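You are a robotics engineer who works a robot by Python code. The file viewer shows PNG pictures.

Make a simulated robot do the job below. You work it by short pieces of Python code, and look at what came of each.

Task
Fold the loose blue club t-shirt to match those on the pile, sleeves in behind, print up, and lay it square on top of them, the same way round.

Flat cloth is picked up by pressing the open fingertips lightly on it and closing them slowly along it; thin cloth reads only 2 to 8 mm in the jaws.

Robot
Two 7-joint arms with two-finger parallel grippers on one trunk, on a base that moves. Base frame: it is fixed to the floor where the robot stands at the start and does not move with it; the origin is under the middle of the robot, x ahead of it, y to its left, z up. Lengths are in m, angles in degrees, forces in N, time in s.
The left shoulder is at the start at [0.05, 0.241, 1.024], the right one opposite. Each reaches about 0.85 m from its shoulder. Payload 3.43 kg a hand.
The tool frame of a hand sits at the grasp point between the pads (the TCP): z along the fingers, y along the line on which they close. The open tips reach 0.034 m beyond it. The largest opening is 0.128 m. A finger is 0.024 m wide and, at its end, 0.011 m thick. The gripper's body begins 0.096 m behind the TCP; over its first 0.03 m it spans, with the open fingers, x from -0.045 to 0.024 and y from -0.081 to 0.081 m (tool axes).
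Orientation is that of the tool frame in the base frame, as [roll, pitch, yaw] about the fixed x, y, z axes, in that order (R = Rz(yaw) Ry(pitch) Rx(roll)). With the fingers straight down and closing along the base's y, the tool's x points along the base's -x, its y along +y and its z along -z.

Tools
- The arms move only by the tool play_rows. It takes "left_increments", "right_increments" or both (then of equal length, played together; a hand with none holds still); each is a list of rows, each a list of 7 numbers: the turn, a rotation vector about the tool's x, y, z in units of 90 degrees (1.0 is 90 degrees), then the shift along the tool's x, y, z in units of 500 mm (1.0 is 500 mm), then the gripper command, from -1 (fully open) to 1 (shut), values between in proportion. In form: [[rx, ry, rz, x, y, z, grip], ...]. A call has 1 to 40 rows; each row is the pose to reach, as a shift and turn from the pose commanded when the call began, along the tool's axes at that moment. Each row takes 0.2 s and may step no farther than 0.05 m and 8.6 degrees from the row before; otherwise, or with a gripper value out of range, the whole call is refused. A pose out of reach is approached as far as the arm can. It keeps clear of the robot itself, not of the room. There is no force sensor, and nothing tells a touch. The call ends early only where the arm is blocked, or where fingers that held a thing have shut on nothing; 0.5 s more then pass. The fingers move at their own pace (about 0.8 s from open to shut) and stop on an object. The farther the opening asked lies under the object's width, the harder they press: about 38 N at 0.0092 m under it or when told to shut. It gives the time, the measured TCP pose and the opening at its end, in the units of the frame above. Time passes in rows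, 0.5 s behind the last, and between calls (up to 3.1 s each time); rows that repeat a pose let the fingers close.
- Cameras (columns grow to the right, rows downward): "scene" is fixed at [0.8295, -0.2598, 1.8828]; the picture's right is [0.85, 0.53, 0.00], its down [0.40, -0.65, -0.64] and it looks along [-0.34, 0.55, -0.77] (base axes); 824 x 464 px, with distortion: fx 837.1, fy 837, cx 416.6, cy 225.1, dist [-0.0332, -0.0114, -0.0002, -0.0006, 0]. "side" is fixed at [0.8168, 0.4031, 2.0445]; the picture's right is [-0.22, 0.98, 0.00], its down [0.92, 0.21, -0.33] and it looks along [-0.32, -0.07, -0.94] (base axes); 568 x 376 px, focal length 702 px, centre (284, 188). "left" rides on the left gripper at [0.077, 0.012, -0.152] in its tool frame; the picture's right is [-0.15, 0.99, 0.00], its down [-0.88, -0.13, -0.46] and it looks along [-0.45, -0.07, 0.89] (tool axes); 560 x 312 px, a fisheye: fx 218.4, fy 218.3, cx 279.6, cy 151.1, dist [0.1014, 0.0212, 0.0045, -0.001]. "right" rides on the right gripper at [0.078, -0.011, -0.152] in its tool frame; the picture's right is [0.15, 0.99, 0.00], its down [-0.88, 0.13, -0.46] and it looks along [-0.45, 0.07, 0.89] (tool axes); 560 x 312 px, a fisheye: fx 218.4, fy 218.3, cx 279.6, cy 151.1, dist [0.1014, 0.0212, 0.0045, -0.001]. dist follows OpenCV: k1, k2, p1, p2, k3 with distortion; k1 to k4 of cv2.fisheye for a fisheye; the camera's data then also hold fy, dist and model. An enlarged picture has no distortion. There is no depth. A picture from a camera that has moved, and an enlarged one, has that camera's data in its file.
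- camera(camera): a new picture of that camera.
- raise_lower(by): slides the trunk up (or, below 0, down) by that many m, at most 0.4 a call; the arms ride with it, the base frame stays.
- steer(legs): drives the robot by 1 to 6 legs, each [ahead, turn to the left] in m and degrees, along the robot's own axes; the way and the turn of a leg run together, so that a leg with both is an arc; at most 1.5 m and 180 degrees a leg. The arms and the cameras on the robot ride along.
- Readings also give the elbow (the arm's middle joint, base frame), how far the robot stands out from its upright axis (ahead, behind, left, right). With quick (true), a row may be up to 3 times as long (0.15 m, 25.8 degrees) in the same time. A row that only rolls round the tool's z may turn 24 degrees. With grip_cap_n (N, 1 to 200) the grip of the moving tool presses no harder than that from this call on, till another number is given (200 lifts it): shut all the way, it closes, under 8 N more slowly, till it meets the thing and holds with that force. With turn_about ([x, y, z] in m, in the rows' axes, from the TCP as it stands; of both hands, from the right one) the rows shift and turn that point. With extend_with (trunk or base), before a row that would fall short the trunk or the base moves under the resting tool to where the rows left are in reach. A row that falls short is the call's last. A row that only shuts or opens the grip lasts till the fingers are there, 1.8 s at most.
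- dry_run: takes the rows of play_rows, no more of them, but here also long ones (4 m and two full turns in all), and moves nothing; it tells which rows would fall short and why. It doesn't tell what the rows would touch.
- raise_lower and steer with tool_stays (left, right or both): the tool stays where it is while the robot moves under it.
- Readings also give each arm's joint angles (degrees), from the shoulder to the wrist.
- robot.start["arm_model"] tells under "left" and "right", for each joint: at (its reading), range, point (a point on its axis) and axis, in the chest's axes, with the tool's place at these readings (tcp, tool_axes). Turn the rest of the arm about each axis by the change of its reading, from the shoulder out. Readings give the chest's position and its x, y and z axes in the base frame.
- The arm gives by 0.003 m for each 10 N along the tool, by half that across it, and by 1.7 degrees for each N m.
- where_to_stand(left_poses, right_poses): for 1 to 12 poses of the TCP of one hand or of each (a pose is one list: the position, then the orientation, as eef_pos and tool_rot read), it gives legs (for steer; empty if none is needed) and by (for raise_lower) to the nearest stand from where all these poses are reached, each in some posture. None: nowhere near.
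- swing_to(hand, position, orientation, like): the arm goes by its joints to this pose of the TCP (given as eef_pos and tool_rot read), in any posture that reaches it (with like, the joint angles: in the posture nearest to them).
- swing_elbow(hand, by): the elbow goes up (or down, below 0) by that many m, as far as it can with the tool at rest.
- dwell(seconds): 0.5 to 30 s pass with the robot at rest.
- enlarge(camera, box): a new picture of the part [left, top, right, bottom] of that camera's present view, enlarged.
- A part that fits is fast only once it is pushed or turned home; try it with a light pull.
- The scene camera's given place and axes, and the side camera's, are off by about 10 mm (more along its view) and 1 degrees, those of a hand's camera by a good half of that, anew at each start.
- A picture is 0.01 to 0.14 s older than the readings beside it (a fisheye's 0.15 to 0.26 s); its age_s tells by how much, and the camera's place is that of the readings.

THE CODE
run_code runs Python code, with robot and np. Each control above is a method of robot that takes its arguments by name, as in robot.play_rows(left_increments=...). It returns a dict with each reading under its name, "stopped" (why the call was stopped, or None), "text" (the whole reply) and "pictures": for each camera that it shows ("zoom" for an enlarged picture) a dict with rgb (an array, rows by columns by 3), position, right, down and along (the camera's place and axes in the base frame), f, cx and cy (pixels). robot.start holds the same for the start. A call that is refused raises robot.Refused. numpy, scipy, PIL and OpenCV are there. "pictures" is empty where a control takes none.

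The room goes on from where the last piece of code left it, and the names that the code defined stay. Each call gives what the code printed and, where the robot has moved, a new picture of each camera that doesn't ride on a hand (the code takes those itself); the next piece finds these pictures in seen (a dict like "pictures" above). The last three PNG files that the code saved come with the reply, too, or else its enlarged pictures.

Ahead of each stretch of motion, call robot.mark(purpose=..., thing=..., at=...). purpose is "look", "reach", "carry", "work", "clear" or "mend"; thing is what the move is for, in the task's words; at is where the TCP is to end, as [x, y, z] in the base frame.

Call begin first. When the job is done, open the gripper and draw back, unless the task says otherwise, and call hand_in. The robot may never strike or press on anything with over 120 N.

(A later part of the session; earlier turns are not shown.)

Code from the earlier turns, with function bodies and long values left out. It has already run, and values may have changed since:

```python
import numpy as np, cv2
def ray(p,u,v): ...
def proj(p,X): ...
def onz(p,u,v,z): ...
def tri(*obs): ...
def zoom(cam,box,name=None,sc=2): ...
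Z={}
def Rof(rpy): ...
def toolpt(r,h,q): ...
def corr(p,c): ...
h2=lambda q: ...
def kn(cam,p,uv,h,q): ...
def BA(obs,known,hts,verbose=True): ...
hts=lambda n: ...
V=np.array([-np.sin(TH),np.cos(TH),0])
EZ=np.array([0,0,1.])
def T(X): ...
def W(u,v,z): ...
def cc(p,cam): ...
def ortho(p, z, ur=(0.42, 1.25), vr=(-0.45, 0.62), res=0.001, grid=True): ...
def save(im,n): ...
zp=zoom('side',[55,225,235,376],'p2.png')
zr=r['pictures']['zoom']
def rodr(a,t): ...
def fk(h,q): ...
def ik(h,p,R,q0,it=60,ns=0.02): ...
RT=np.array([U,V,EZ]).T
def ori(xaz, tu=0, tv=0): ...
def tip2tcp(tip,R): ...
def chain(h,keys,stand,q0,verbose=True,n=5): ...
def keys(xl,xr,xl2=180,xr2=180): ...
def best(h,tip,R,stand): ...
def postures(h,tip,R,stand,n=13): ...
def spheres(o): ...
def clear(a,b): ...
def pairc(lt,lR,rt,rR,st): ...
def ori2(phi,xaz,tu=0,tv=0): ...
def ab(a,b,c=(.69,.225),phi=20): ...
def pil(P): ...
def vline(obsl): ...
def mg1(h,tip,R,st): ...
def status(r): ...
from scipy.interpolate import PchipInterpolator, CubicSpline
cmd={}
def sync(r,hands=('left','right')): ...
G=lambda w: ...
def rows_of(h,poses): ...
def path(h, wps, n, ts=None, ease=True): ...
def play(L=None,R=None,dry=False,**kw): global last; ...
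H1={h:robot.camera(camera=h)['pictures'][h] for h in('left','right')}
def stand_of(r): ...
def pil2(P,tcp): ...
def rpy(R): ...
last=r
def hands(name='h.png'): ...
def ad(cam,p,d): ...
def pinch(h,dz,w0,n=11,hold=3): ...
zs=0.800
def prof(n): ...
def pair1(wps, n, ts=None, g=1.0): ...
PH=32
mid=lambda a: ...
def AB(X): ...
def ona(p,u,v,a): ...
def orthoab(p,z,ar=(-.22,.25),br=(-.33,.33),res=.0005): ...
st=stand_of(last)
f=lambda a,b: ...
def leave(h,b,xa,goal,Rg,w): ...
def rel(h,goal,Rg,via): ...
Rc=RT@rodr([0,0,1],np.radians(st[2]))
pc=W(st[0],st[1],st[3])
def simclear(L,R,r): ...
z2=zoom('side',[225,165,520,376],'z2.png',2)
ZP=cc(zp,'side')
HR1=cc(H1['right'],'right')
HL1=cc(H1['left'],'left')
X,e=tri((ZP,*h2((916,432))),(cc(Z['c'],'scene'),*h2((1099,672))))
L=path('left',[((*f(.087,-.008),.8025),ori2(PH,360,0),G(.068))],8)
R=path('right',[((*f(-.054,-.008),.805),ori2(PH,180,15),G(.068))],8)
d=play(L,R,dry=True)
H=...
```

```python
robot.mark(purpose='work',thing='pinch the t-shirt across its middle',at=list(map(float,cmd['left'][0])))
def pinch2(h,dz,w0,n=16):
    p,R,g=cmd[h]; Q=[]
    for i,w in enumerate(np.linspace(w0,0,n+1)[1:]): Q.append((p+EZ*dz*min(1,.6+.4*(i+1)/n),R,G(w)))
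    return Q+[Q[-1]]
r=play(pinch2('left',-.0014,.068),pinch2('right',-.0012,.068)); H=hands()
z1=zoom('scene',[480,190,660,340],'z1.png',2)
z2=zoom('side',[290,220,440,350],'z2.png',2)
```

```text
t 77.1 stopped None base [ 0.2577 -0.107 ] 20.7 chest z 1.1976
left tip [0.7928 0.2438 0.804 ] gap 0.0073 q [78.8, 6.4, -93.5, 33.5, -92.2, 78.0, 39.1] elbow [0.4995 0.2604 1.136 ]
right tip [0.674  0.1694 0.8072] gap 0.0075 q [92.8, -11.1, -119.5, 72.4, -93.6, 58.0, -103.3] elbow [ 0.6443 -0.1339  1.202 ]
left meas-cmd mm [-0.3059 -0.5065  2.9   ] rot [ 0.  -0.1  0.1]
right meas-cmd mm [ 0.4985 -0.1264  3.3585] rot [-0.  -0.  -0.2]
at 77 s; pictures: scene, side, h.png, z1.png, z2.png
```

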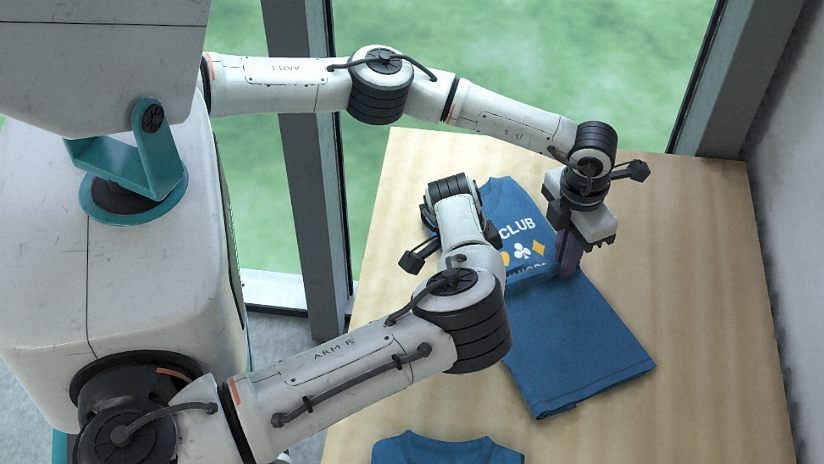

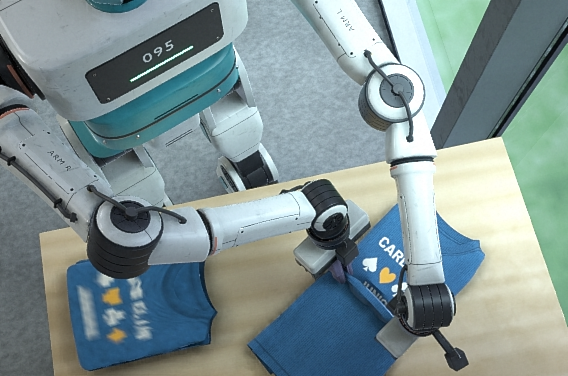

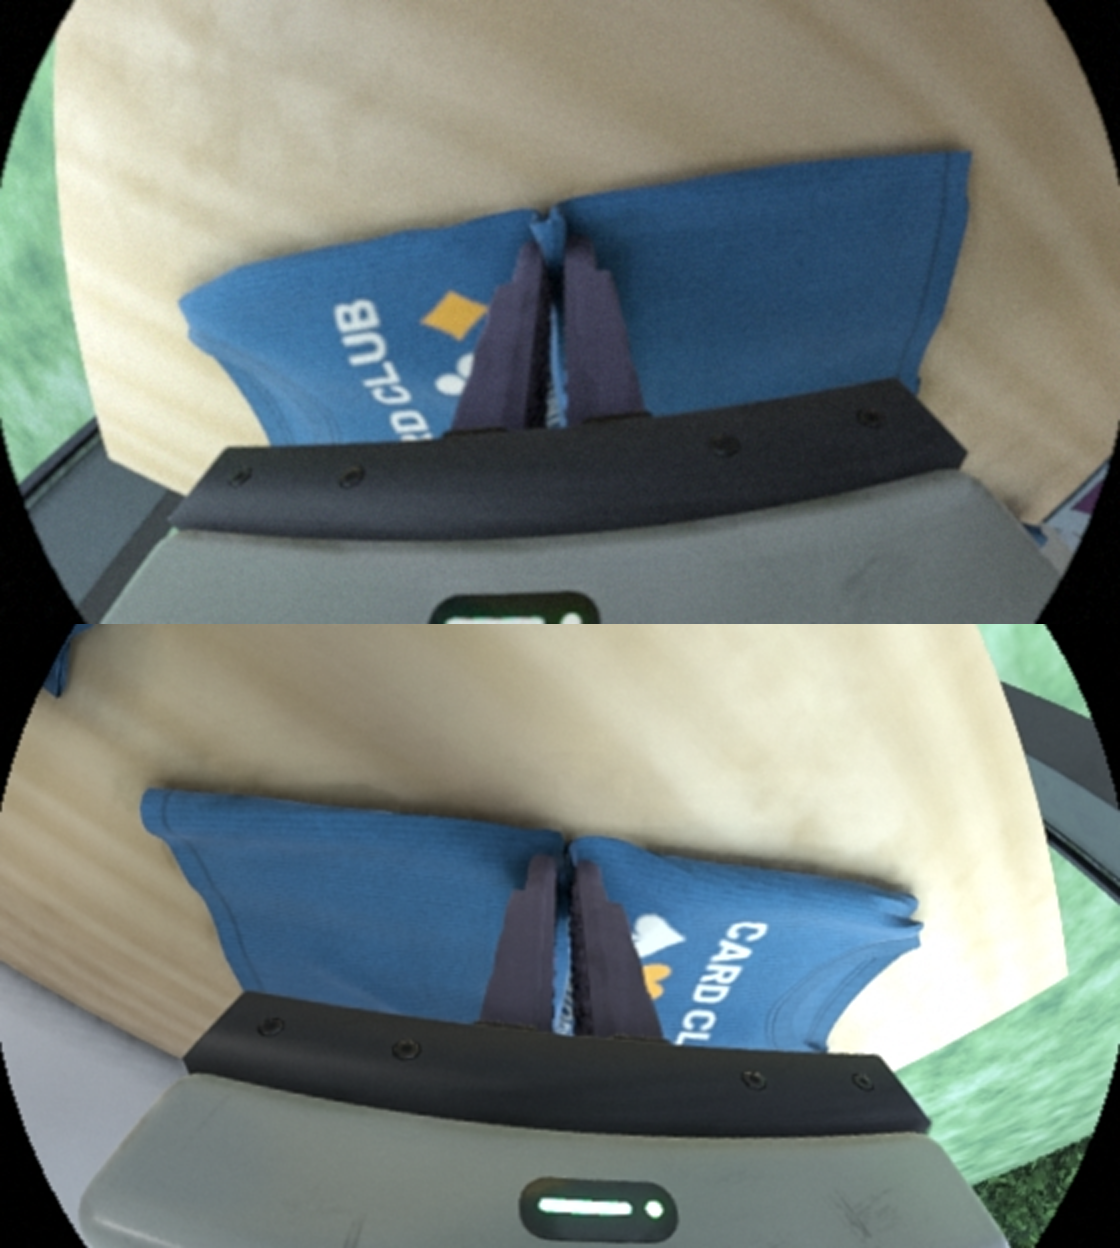

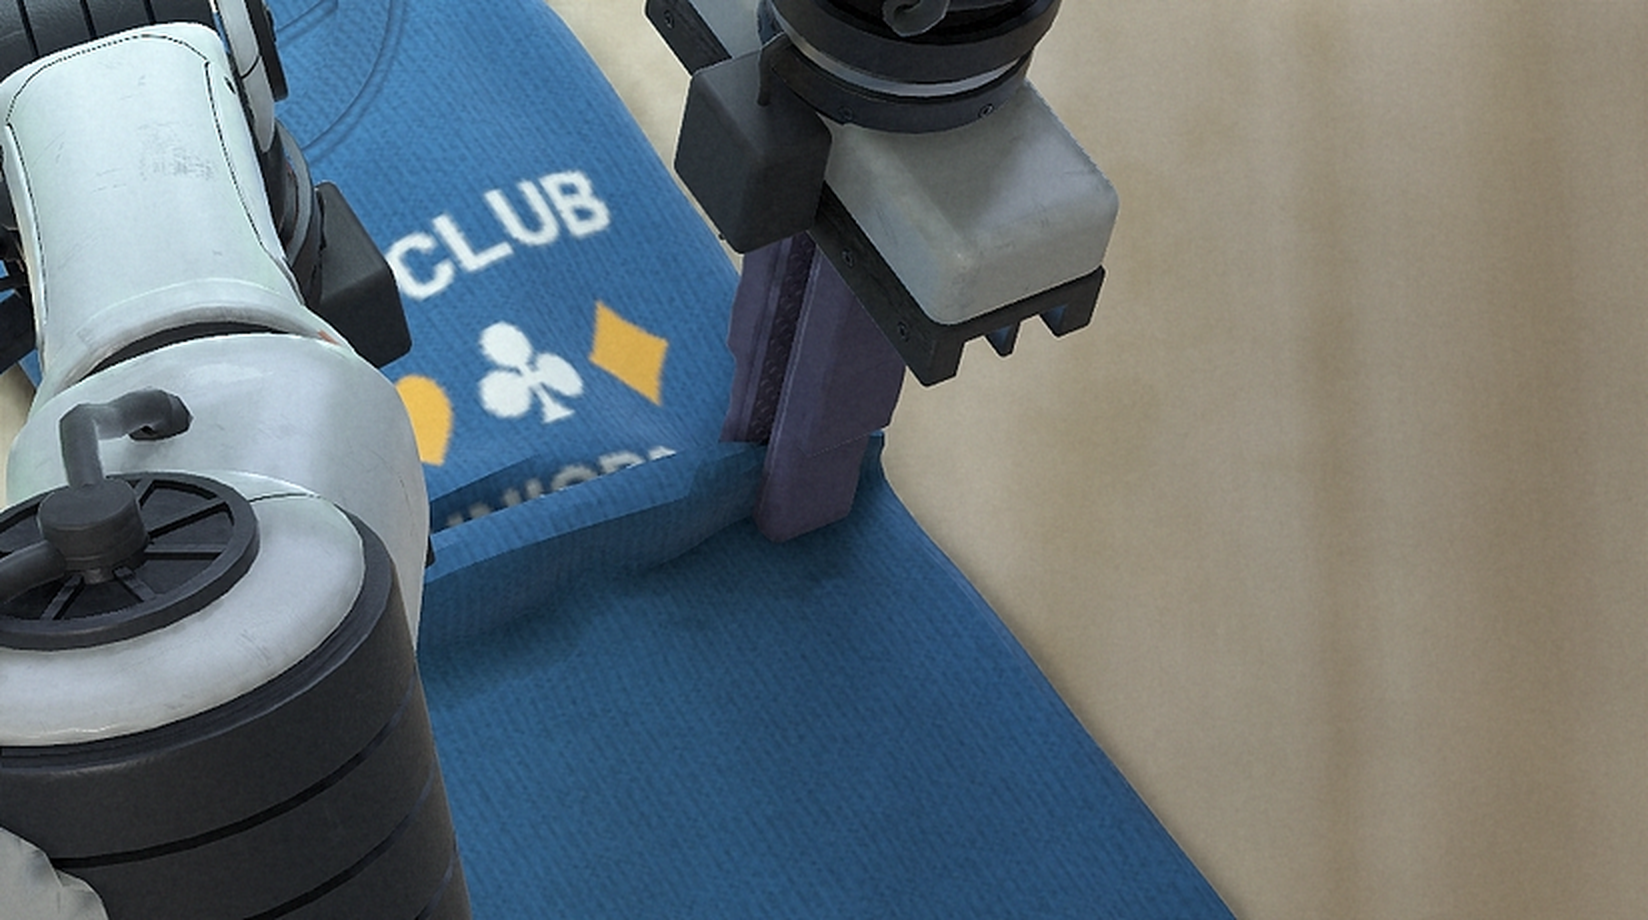

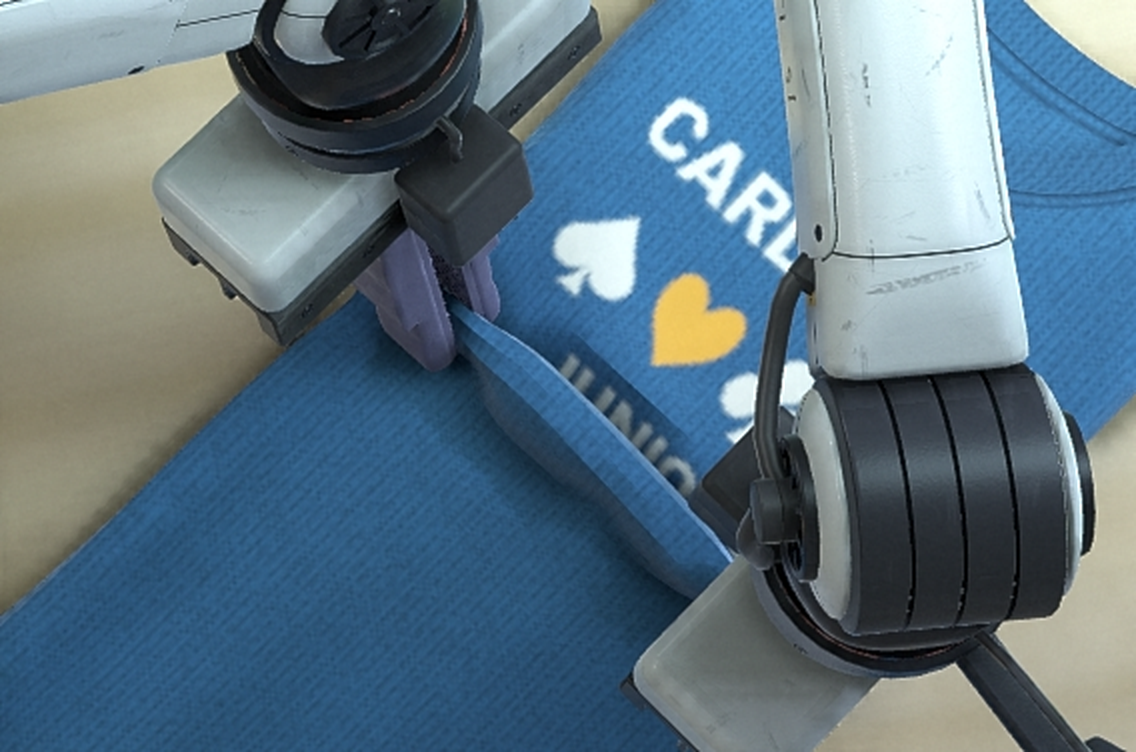

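```python
st=stand_of(last); Rc=RT@rodr([0,0,1],np.radians(st[2])); pc=W(st[0],st[1],st[3])
x_,y_,_=last['robot x, y, heading']; axis0=np.array([x_,y_,0])
def pair2(wps,n,ts=None,g=1.,pre=0):
    # rows of (mid u, mid v, z, phi, near lean, lean toward +v, half span)
    w=np.array(wps,float)
    if ts is None:
        d=np.r_[0,np.cumsum(np.linalg.norm(np.diff(w[:,:3],axis=0),axis=1)+.001*np.abs(np.diff(w[:,5])))]; ts=d/d[-1]
    L=[];R=[]; Q_=rodr([0,0,1],np.radians(pre))
    for u,v,z,phi,tu,tv,hs in PchipInterpolator(ts,w)(prof(n)):
        for Q,sg,xa,t in((L,1,360,0),(R,-1,180,tu)):
            Rg=ori2(phi,xa,t,tv); p=tip2tcp((*ab(sg*hs,0,(u,v),phi),z+(.0027 if sg<0 else 0)),Rg)
            Q.append((axis0+Q_@(p-axis0),Q_@Rg,g))
    return L,R
def prerot(w,d):
    c=T(axis0)[:2]; a=np.radians(d); r_=np.array(w[:2])-c
    return (*(c+np.array([[np.cos(a),-np.sin(a)],[np.sin(a),np.cos(a)]])@r_),w[2],w[3]+d,*w[4:])
now=(*f(.0165,-.008),.8011,PH,15,0,.0705)
for dl,tu,tv in((36,12,10),(40,10,15),(43,10,18)):
    start=(.645,-.045,1.08,0,tu,0,.0705)
    A_=[now,(now[0]-.005,now[1]-.003,.93,PH,15,0,.0705),(now[0]-.04,now[1]-.01,1.05,PH+1,14,0,.0705),prerot(start,dl)]
    L,R=pair2(A_,20)
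    L2,R2=pair2([start,(.645,-.08,1.05,0,tu,2,.0705),(.645,-.285,.865,0,tu,tv,.0705)],14,pre=dl)
    print(dl,np.round(prerot(start,dl),3)); simclear(L+L2,R+R2,last); play(L+L2,R+R2,dry=True)
    print('right cam in chest',Rc.T@(R[-1][0]+R[-1][1]@[.095,0,-.152]-pc),'wrist',Rc.T@(R[-1][0]+R[-1][1]@[0,0,-.236]-pc))
z1=zoom('scene',[0,0,330,330],'z1.png',2); z2=zoom('side',[0,0,300,180],'z2.png',2)
```

```text
36 [ 0.535  0.171  1.08  36.    12.     0.     0.07 ]
[0.025 0.026 0.029 0.031 0.033 0.034 0.035 0.037 0.037 0.034 0.033 0.036 0.041 0.047 0.055 0.064 0.073 0.078 0.081 0.078 0.081 0.084 0.084 0.084 0.084 0.084
 0.084 0.084 0.084 0.084 0.084 0.084 0.084 0.084] [  89.  -13. -105.   51.  -83.   88.   78.] [ 100.   41. -116.  132. -109.   58.  -99.]
every row is in reach
right cam in chest [0.1618 0.1061 0.0473] wrist [0.2346 0.1262 0.1492]
40 [ 0.515  0.189  1.08  40.    10.     0.     0.07 ]
[0.025 0.026 0.029 0.031 0.033 0.034 0.036 0.038 0.036 0.033 0.034 0.038 0.043 0.05  0.058 0.066 0.073 0.078 0.074 0.071 0.074 0.079 0.079 0.079 0.079 0.079
 0.079 0.079 0.079 0.079 0.079 0.079 0.079 0.078] [  89.  -12. -106.   49.  -82.   92.   80.] [  97.   41. -113.  126. -101.   55. -110.]
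every row is in reach
right cam in chest [0.1592 0.119  0.0518] wrist [0.2337 0.1453 0.151 ]
43 [ 0.499  0.202  1.08  43.    10.     0.     0.07 ]
[0.025 0.026 0.029 0.031 0.033 0.035 0.036 0.039 0.035 0.033 0.035 0.04  0.046 0.053 0.061 0.07  0.075 0.076 0.067 0.064 0.067 0.074 0.079 0.079 0.079 0.079
 0.079 0.079 0.079 0.079 0.079 0.079 0.079 0.079] [  89.  -10. -107.   49.  -82.   94.   81.] [  95.   39. -111.  123.  -98.   52. -116.]
right hand would fall short: row 19, 20, 21 (row 19: the arm would meet the robot's body; short by 0.016 m and 1.0 degrees; another posture of the arm reaches the last pose; with extend_with the robot looks for a place from which the rows are in reach)
right cam in chest [0.1526 0.1272 0.0518] wrist [0.2256 0.1573 0.151 ]
at 77 s; pictures: scene, side, z1.png, z2.png
```

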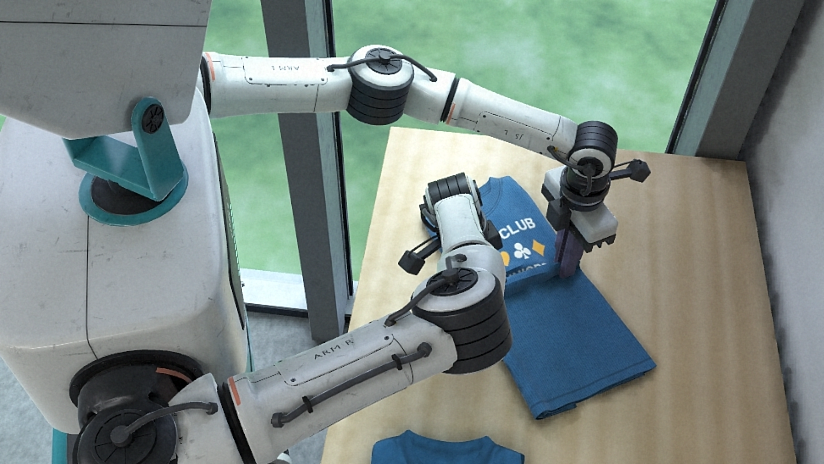

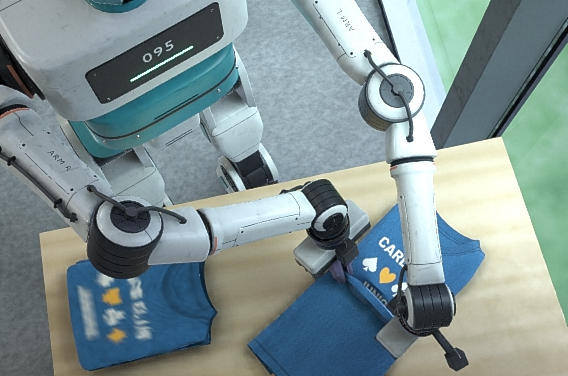

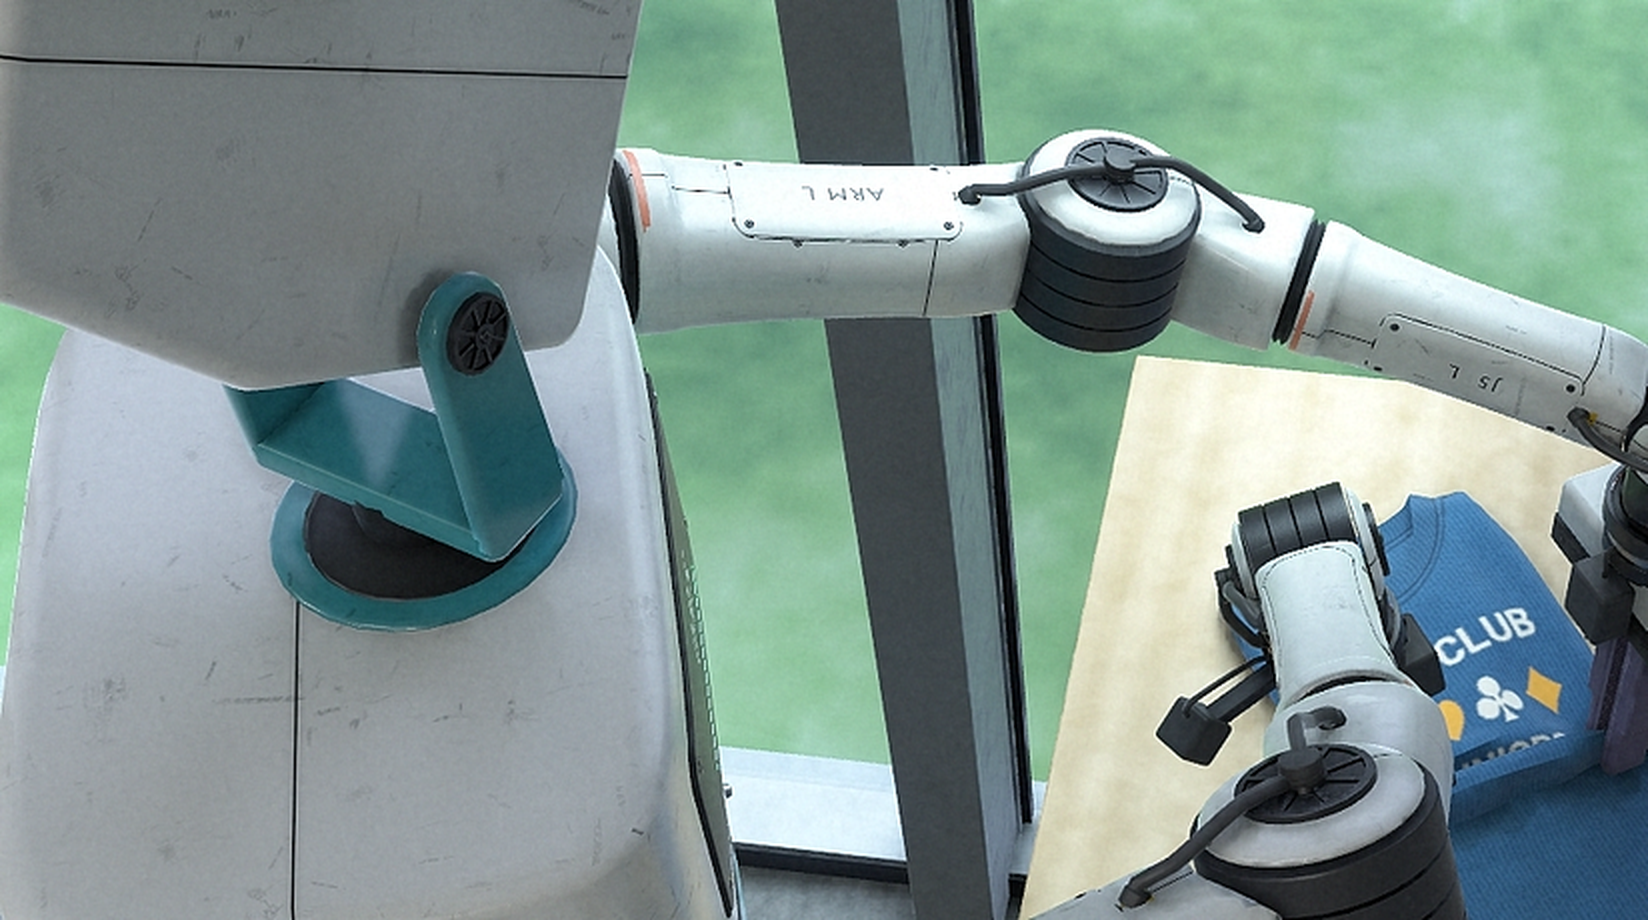

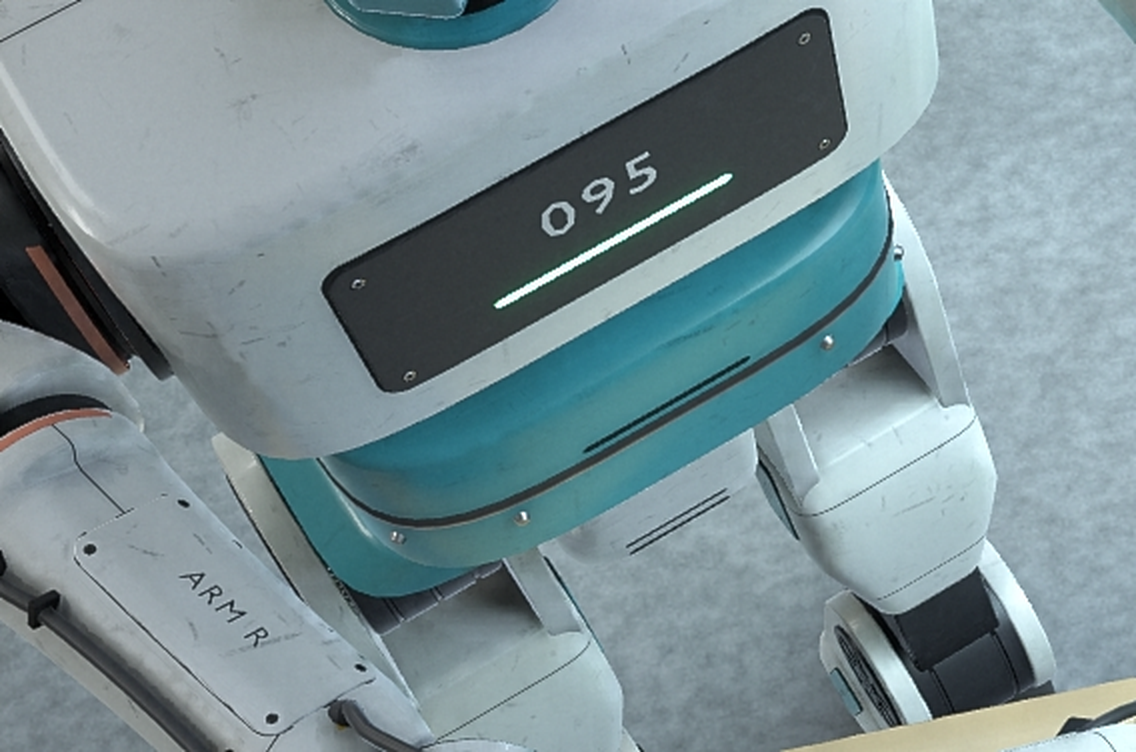

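```python
save(ortho(ZP,.828,ur=(.50,.79),vr=(-.38,-.02),res=.0004),'o1.png')
dl=37; start=(.652,-.045,1.08,0,10,0,.0705)
A_=[now,(now[0]-.005,now[1]-.003,.93,PH,15,0,.0705),(now[0]-.04,now[1]-.01,1.05,PH+1,14,0,.0705),prerot(start,dl)]
L,R=pair2(A_,24)
L2,R2=pair2([start,(.645,-.08,1.05,0,11,2,.0705),(.645,-.285,.865,0,13,13,.0705)],14,pre=dl)
d=play(L+L2,R+R2,dry=True)
if 'every row' in d['text']:
    robot.mark(purpose='work',thing='fold the t-shirt in half by lifting its middle',at=list(map(float,L[-1][0])))
    r=play(L,R); H=hands()
    z2=zoom('side',[230,110,430,290],'z2.png',2)
```

```text
every row is in reach
t 82.4 stopped None base [ 0.2577 -0.107 ] 20.7 chest z 1.1935
left tip [0.5918 0.2224 1.0801] gap 0.007 q [110.1, 42.8, -86.8, 102.9, -71.7, 102.8, 79.2] elbow [0.3627 0.403  1.278 ]
right tip [0.479  0.1377 1.0829] gap 0.0075 q [126.4, -11.4, -88.5, 91.9, -64.5, 83.0, -93.4] elbow [ 0.5867 -0.1513  1.372 ]
left meas-cmd mm [0.1089 0.0696 0.1   ] rot [ 0.2 -0.1  0.2]
right meas-cmd mm [-0.0718  0.4805  0.2165] rot [-0.1 -0.3 -0.2]
at 83 s; pictures: scene, side, o1.png, h.png, z2.png
```

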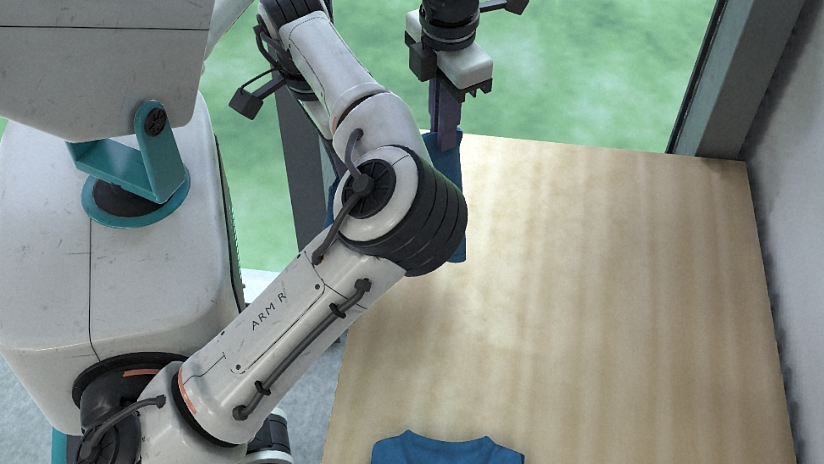

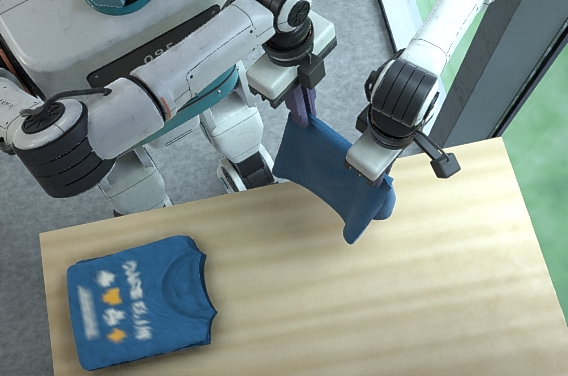

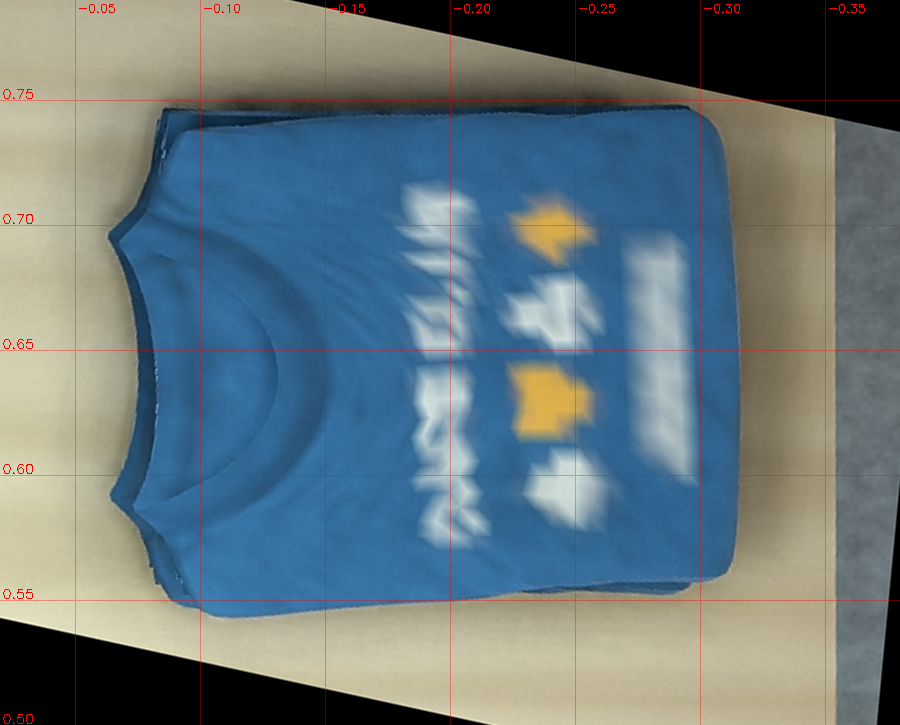

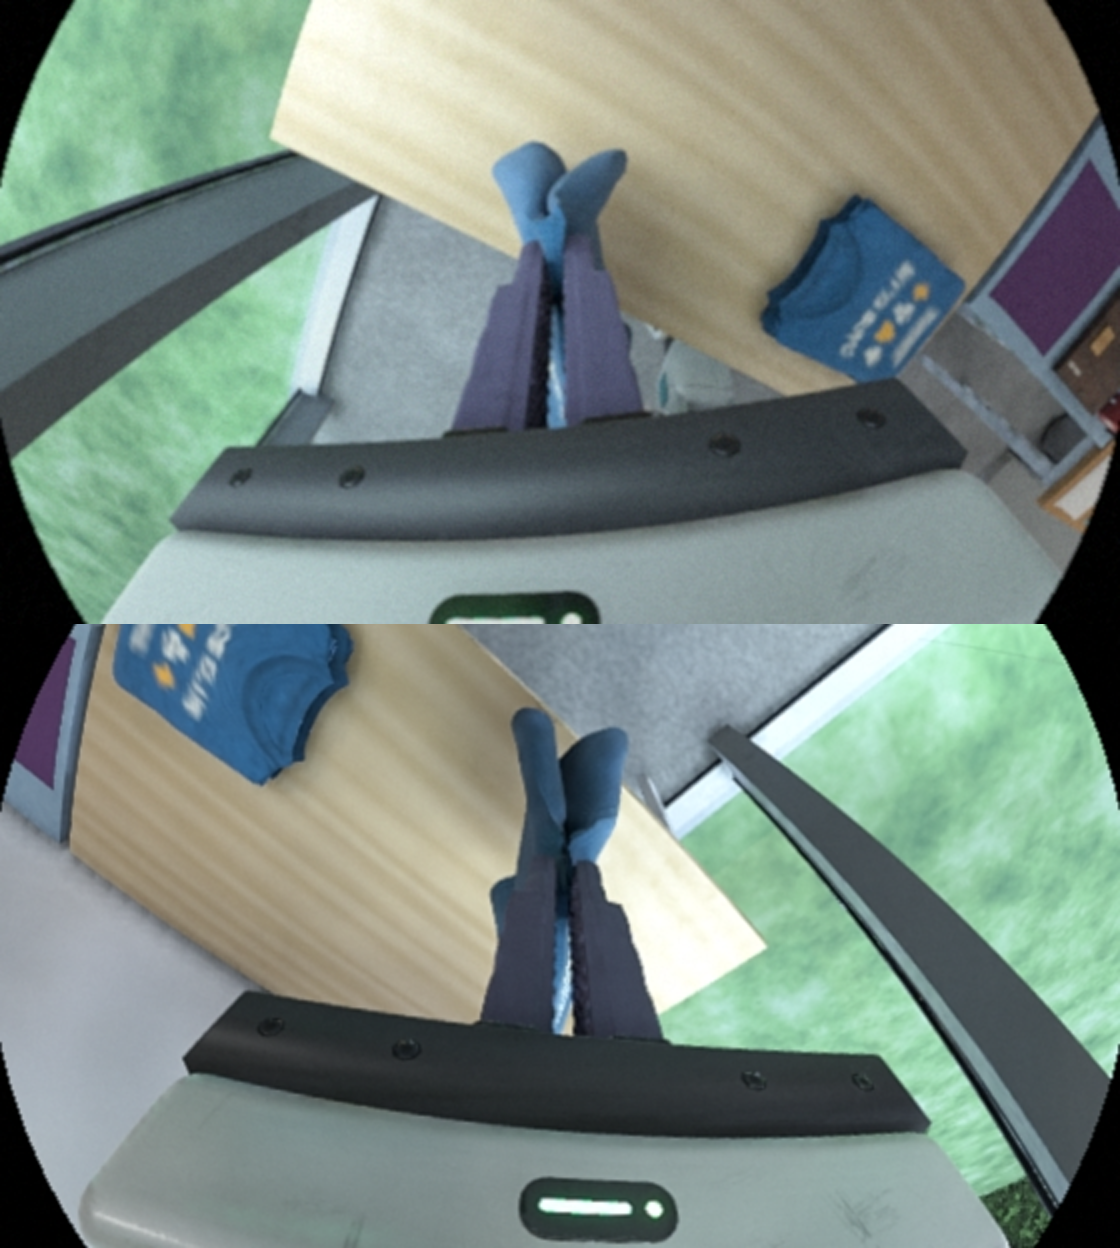

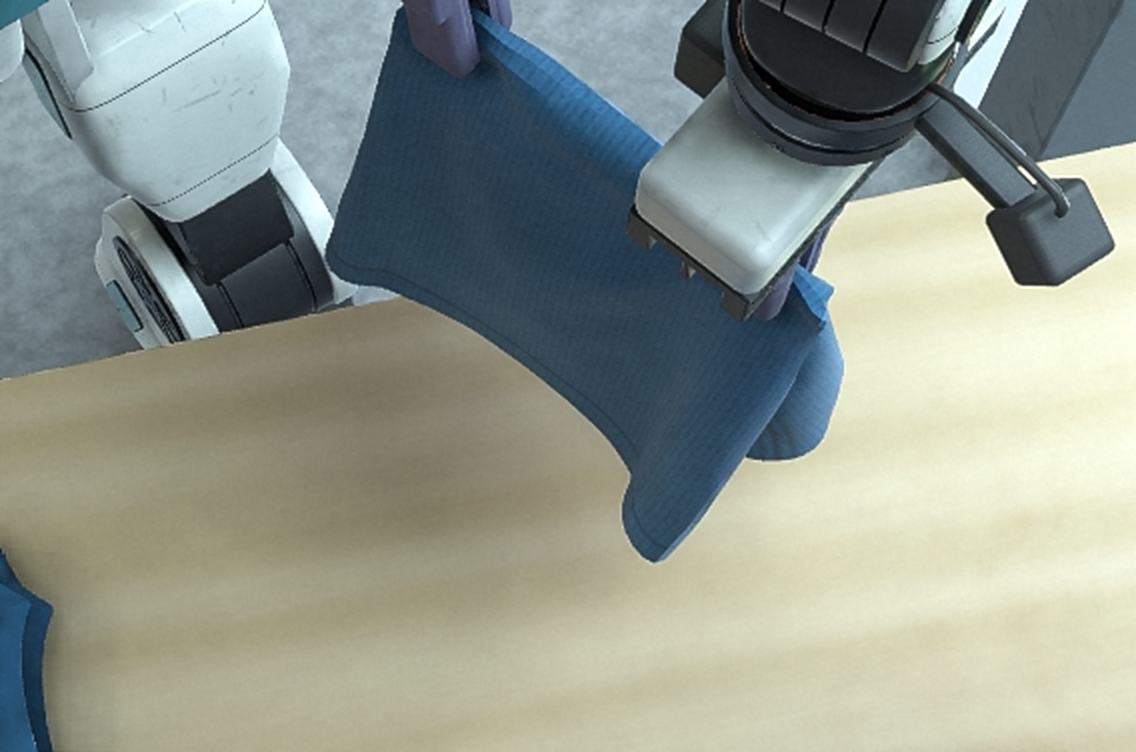

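```python
robot.mark(purpose='carry',thing='folded t-shirt to the pile',at=list(map(float,W(.7225,-.045,1.114))))
r=robot.steer(legs=[[0,-37]]); status(r); last=r; sync(r)
H=hands()
z2=zoom('side',[40,180,330,376],'z2.png',2)
z1=zoom('scene',[340,250,640,464],'z1.png',2)
```

```text
t 85.0 stopped None base [ 0.2569 -0.1016] -15.7 chest z 1.1935
left tip [ 0.7198 -0.038   1.0796] gap 0.007 q [110.1, 42.8, -86.9, 102.9, -71.7, 102.8, 79.2] elbow [0.6423 0.2428 1.277 ]
right tip [ 0.5789 -0.0402  1.0822] gap 0.0073 q [126.2, -11.3, -88.5, 92.1, -64.6, 82.9, -93.4] elbow [ 0.4948 -0.338   1.371 ]
at 87 s; pictures: scene, side, h.png, z2.png, z1.png
```

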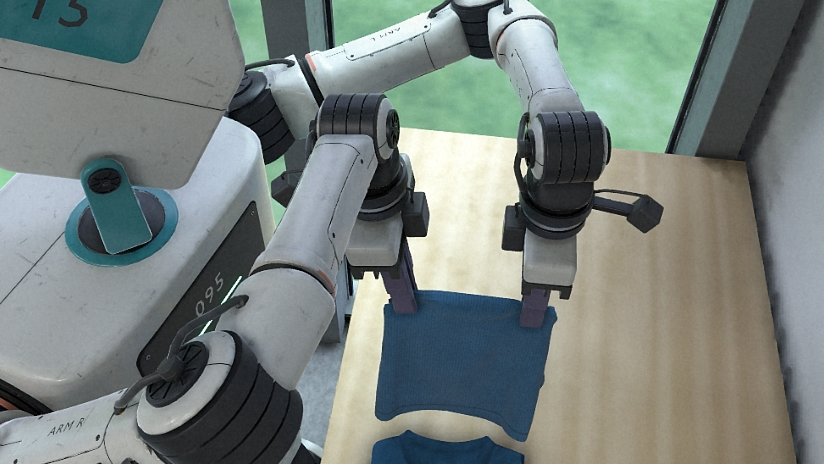

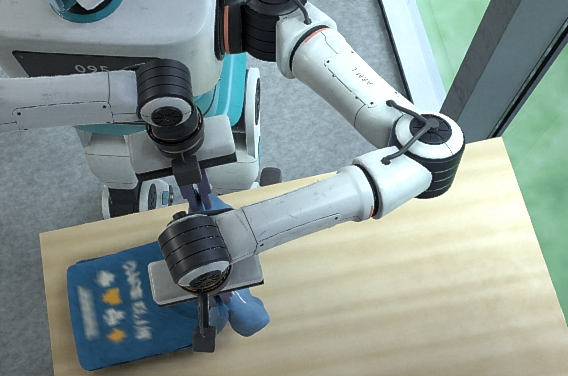

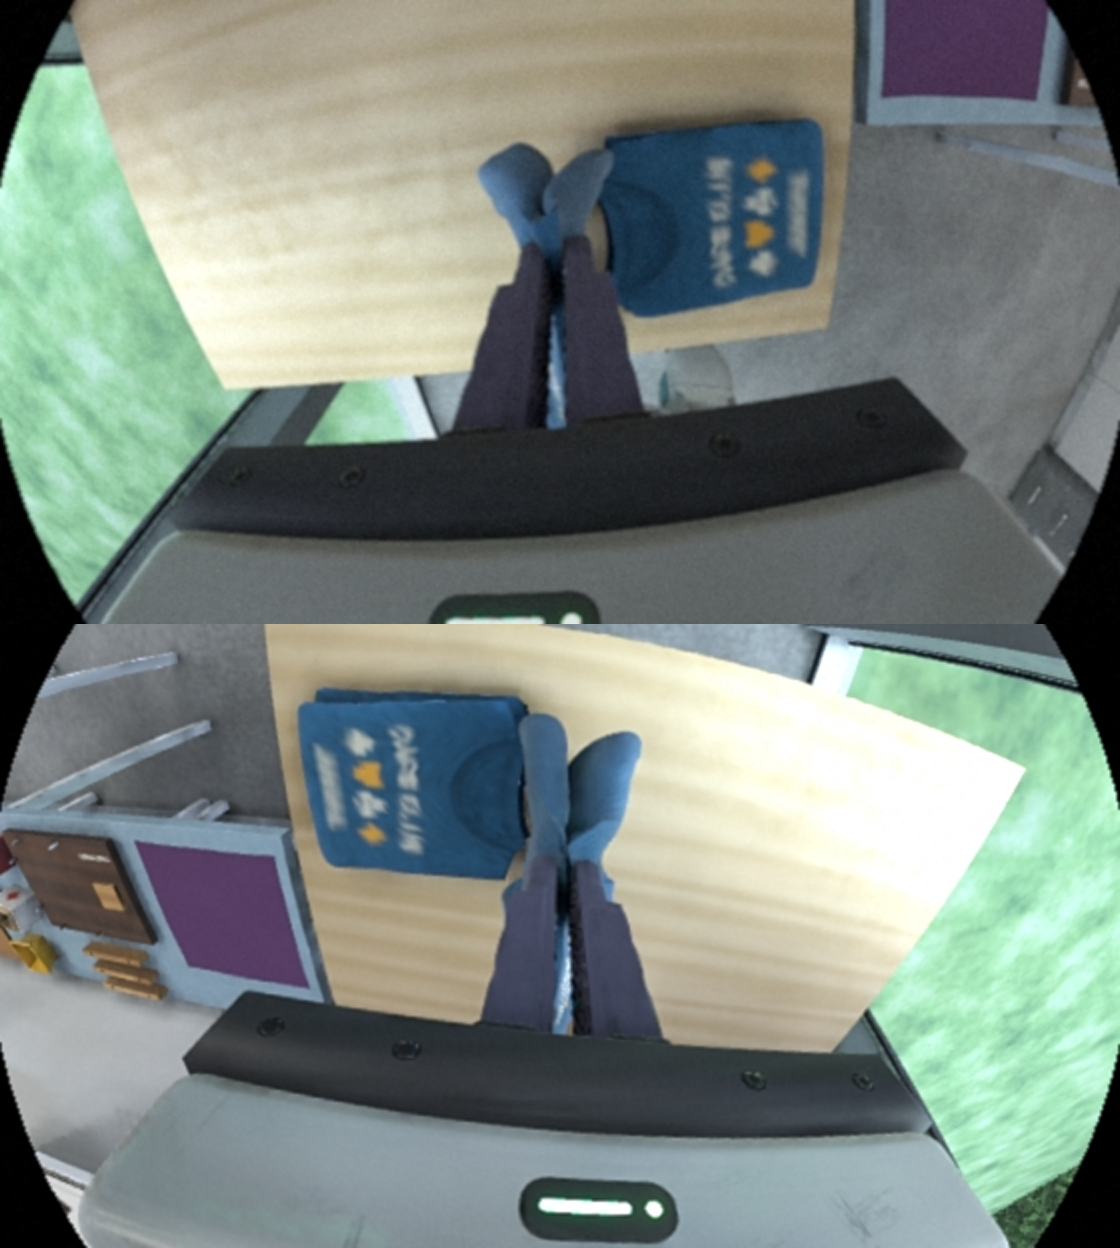

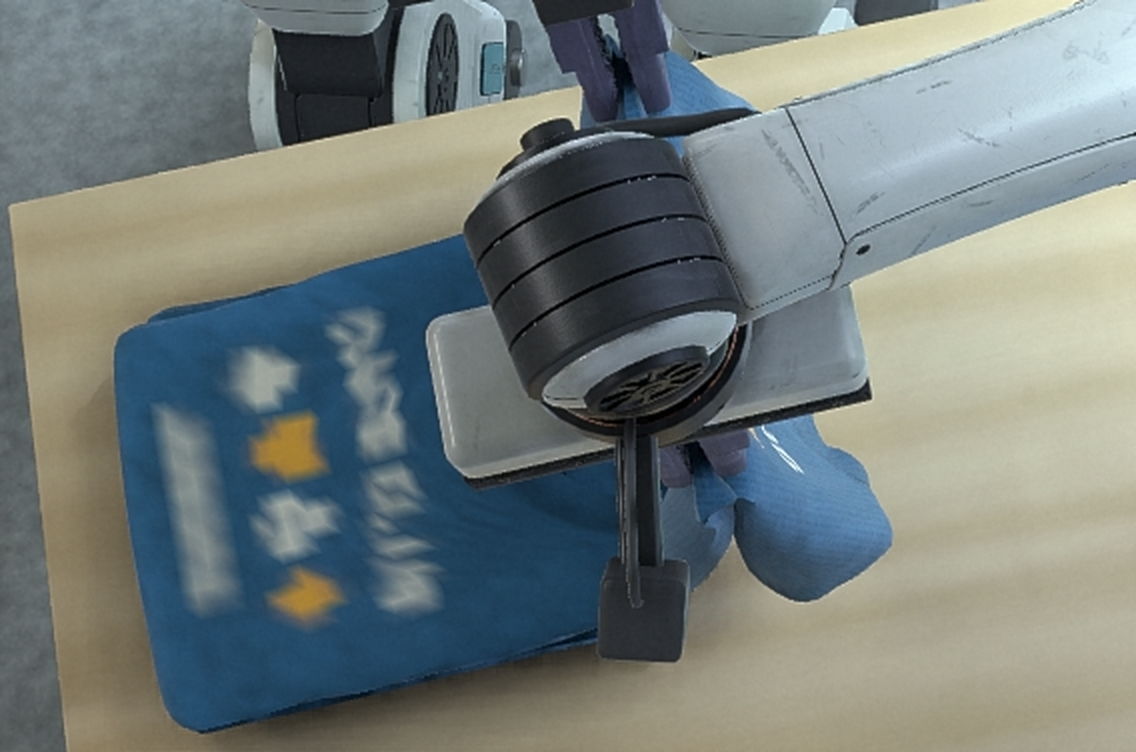

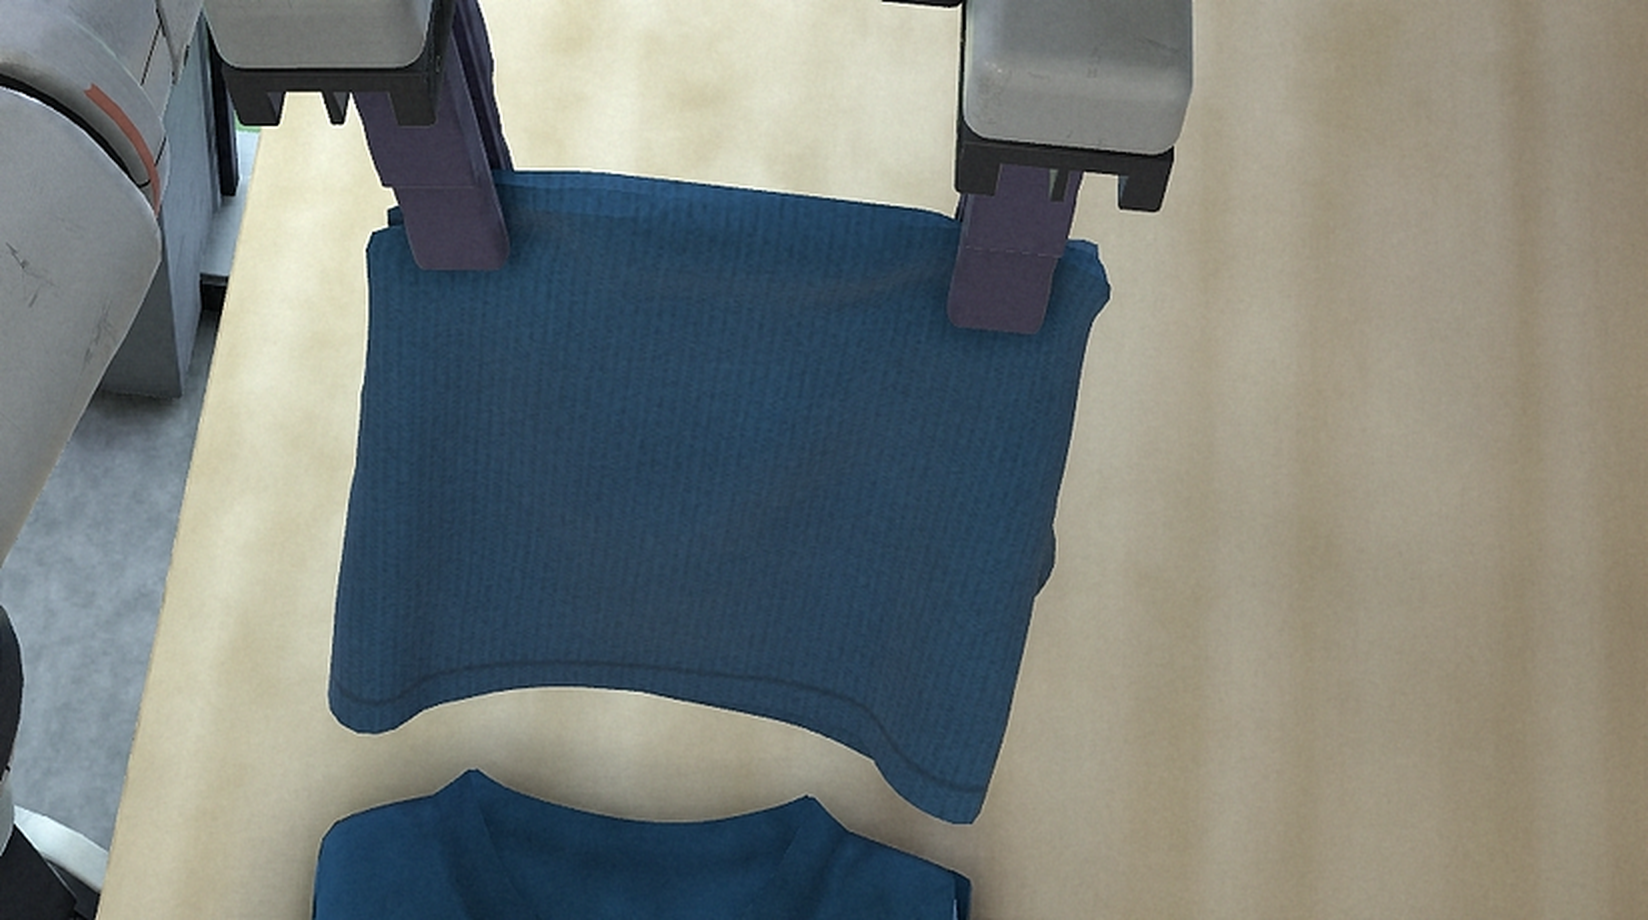

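```python
Z1=cc(z1,'scene')
for h,q in(('right',(460,270)),('left',(993,330))):
    sg=-1 if h=='right' else 1
    Rg=Rof(last[h+'_tool_rot']); sg=-np.sign(Rg[:,1]@V)
    X=toolpt(last,h,[0,sg*.013,.034]); print(h,T(X),T(onz(Z1,*h2(q),X[2])))
print('far hem corner',T(tri((Z1,*h2((968,822))),(cc(H['left'],'left'),*h2((608,155))))[0]))
print('near hem corner',T(tri((Z1,*h2((345,727))),(cc(H['right'],'right'),*h2((530,718-624))))[0]))
x_,y_,_=last['robot x, y, heading']; axis0=np.array([x_,y_,0])
tl=T(toolpt(last,'left',[0,0,.034])); tr=T(toolpt(last,'right',[0,0,.034])); m=(tl+tr)/2
now=(m[0],m[1],tl[2],np.degrees(np.arctan2(tl[1]-tr[1],tl[0]-tr[0])),10,0,.0705); print(now)
B_=[now,(.646,-.046,1.042,1.5,10,1,.0705),(.645,-.105,1.014,1.8,11,4,.0705),(.6475,-.20,.935,1.8,12,9,.0705),(.650,-.287,.857,1.8,13,14,.0705)]
L,R=pair2(B_,28)
simclear(L,R,last); d=play(L,R,dry=True)
```

```text
right [ 0.579  -0.0532  1.0823] [ 0.5786 -0.0557  1.0823]
left [ 0.72   -0.051   1.0796] [ 0.7183 -0.0539  1.0796]
far hem corner [ 0.7364 -0.0819  0.8545]
near hem corner [ 0.5495 -0.0786  0.8612]
(np.float64(0.6493277477579295), np.float64(-0.03913093047708887), np.float64(1.0796001035698175), np.float64(0.8972226413789575), 10, 0, 0.0705)
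[0.077 0.079 0.079 0.079 0.079 0.079 0.08  0.081 0.081 0.082 0.082 0.082 0.083 0.083 0.083 0.084 0.084 0.084 0.084 0.085 0.085 0.085 0.086 0.086 0.086 0.087
 0.087 0.087] [  88.  -19. -107.   39.  -82.   92.   75.] [  98.   46. -116.  131. -108.   54. -107.]
every row is in reach
at 87 s; pictures: scene, side
```

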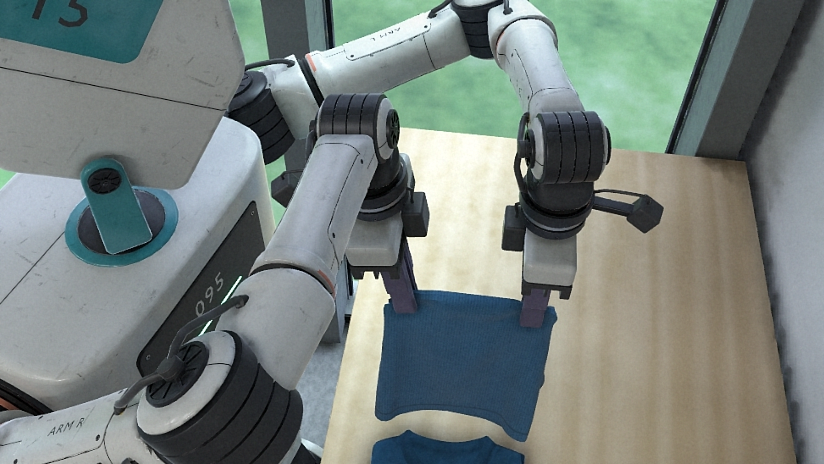

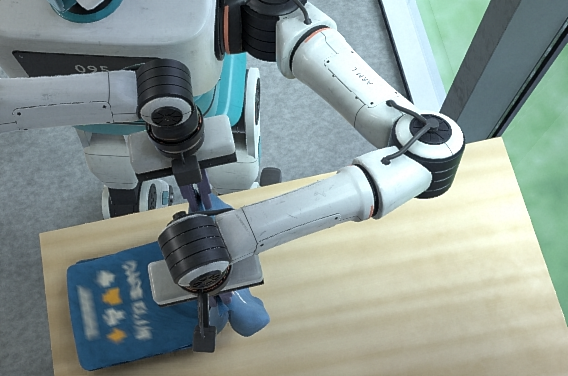

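```python
robot.mark(purpose='carry',thing='lay the folded t-shirt square on the pile',at=list(map(float,L[-1][0])))
r=play(L,R); H=hands()
z2=zoom('side',[40,200,300,376],'z2.png',2)
z1=zoom('scene',[340,360,560,464],'z1.png',2)
```

```text
t 93.2 stopped None base [ 0.257  -0.1017] -15.7 chest z 1.1939
left tip [ 0.7204 -0.2849  0.8571] gap 0.007 q [84.8, -17.8, -99.6, 39.7, -90.8, 94.6, 75.5] elbow [ 0.6174 -0.073   1.164 ]
right tip [ 0.5794 -0.2894  0.8604] gap 0.007 q [103.8, 43.2, -122.6, 130.6, -106.8, 49.0, -104.7] elbow [ 0.4112 -0.6045  1.24  ]
left meas-cmd mm [-0.3302 -0.1346  0.1099] rot [ 0.3 -0.3  0.1]
right meas-cmd mm [-0.113  -0.0943  0.7555] rot [-0.3  0.   0. ]
at 93 s; pictures: scene, side, h.png, z2.png, z1.png
```

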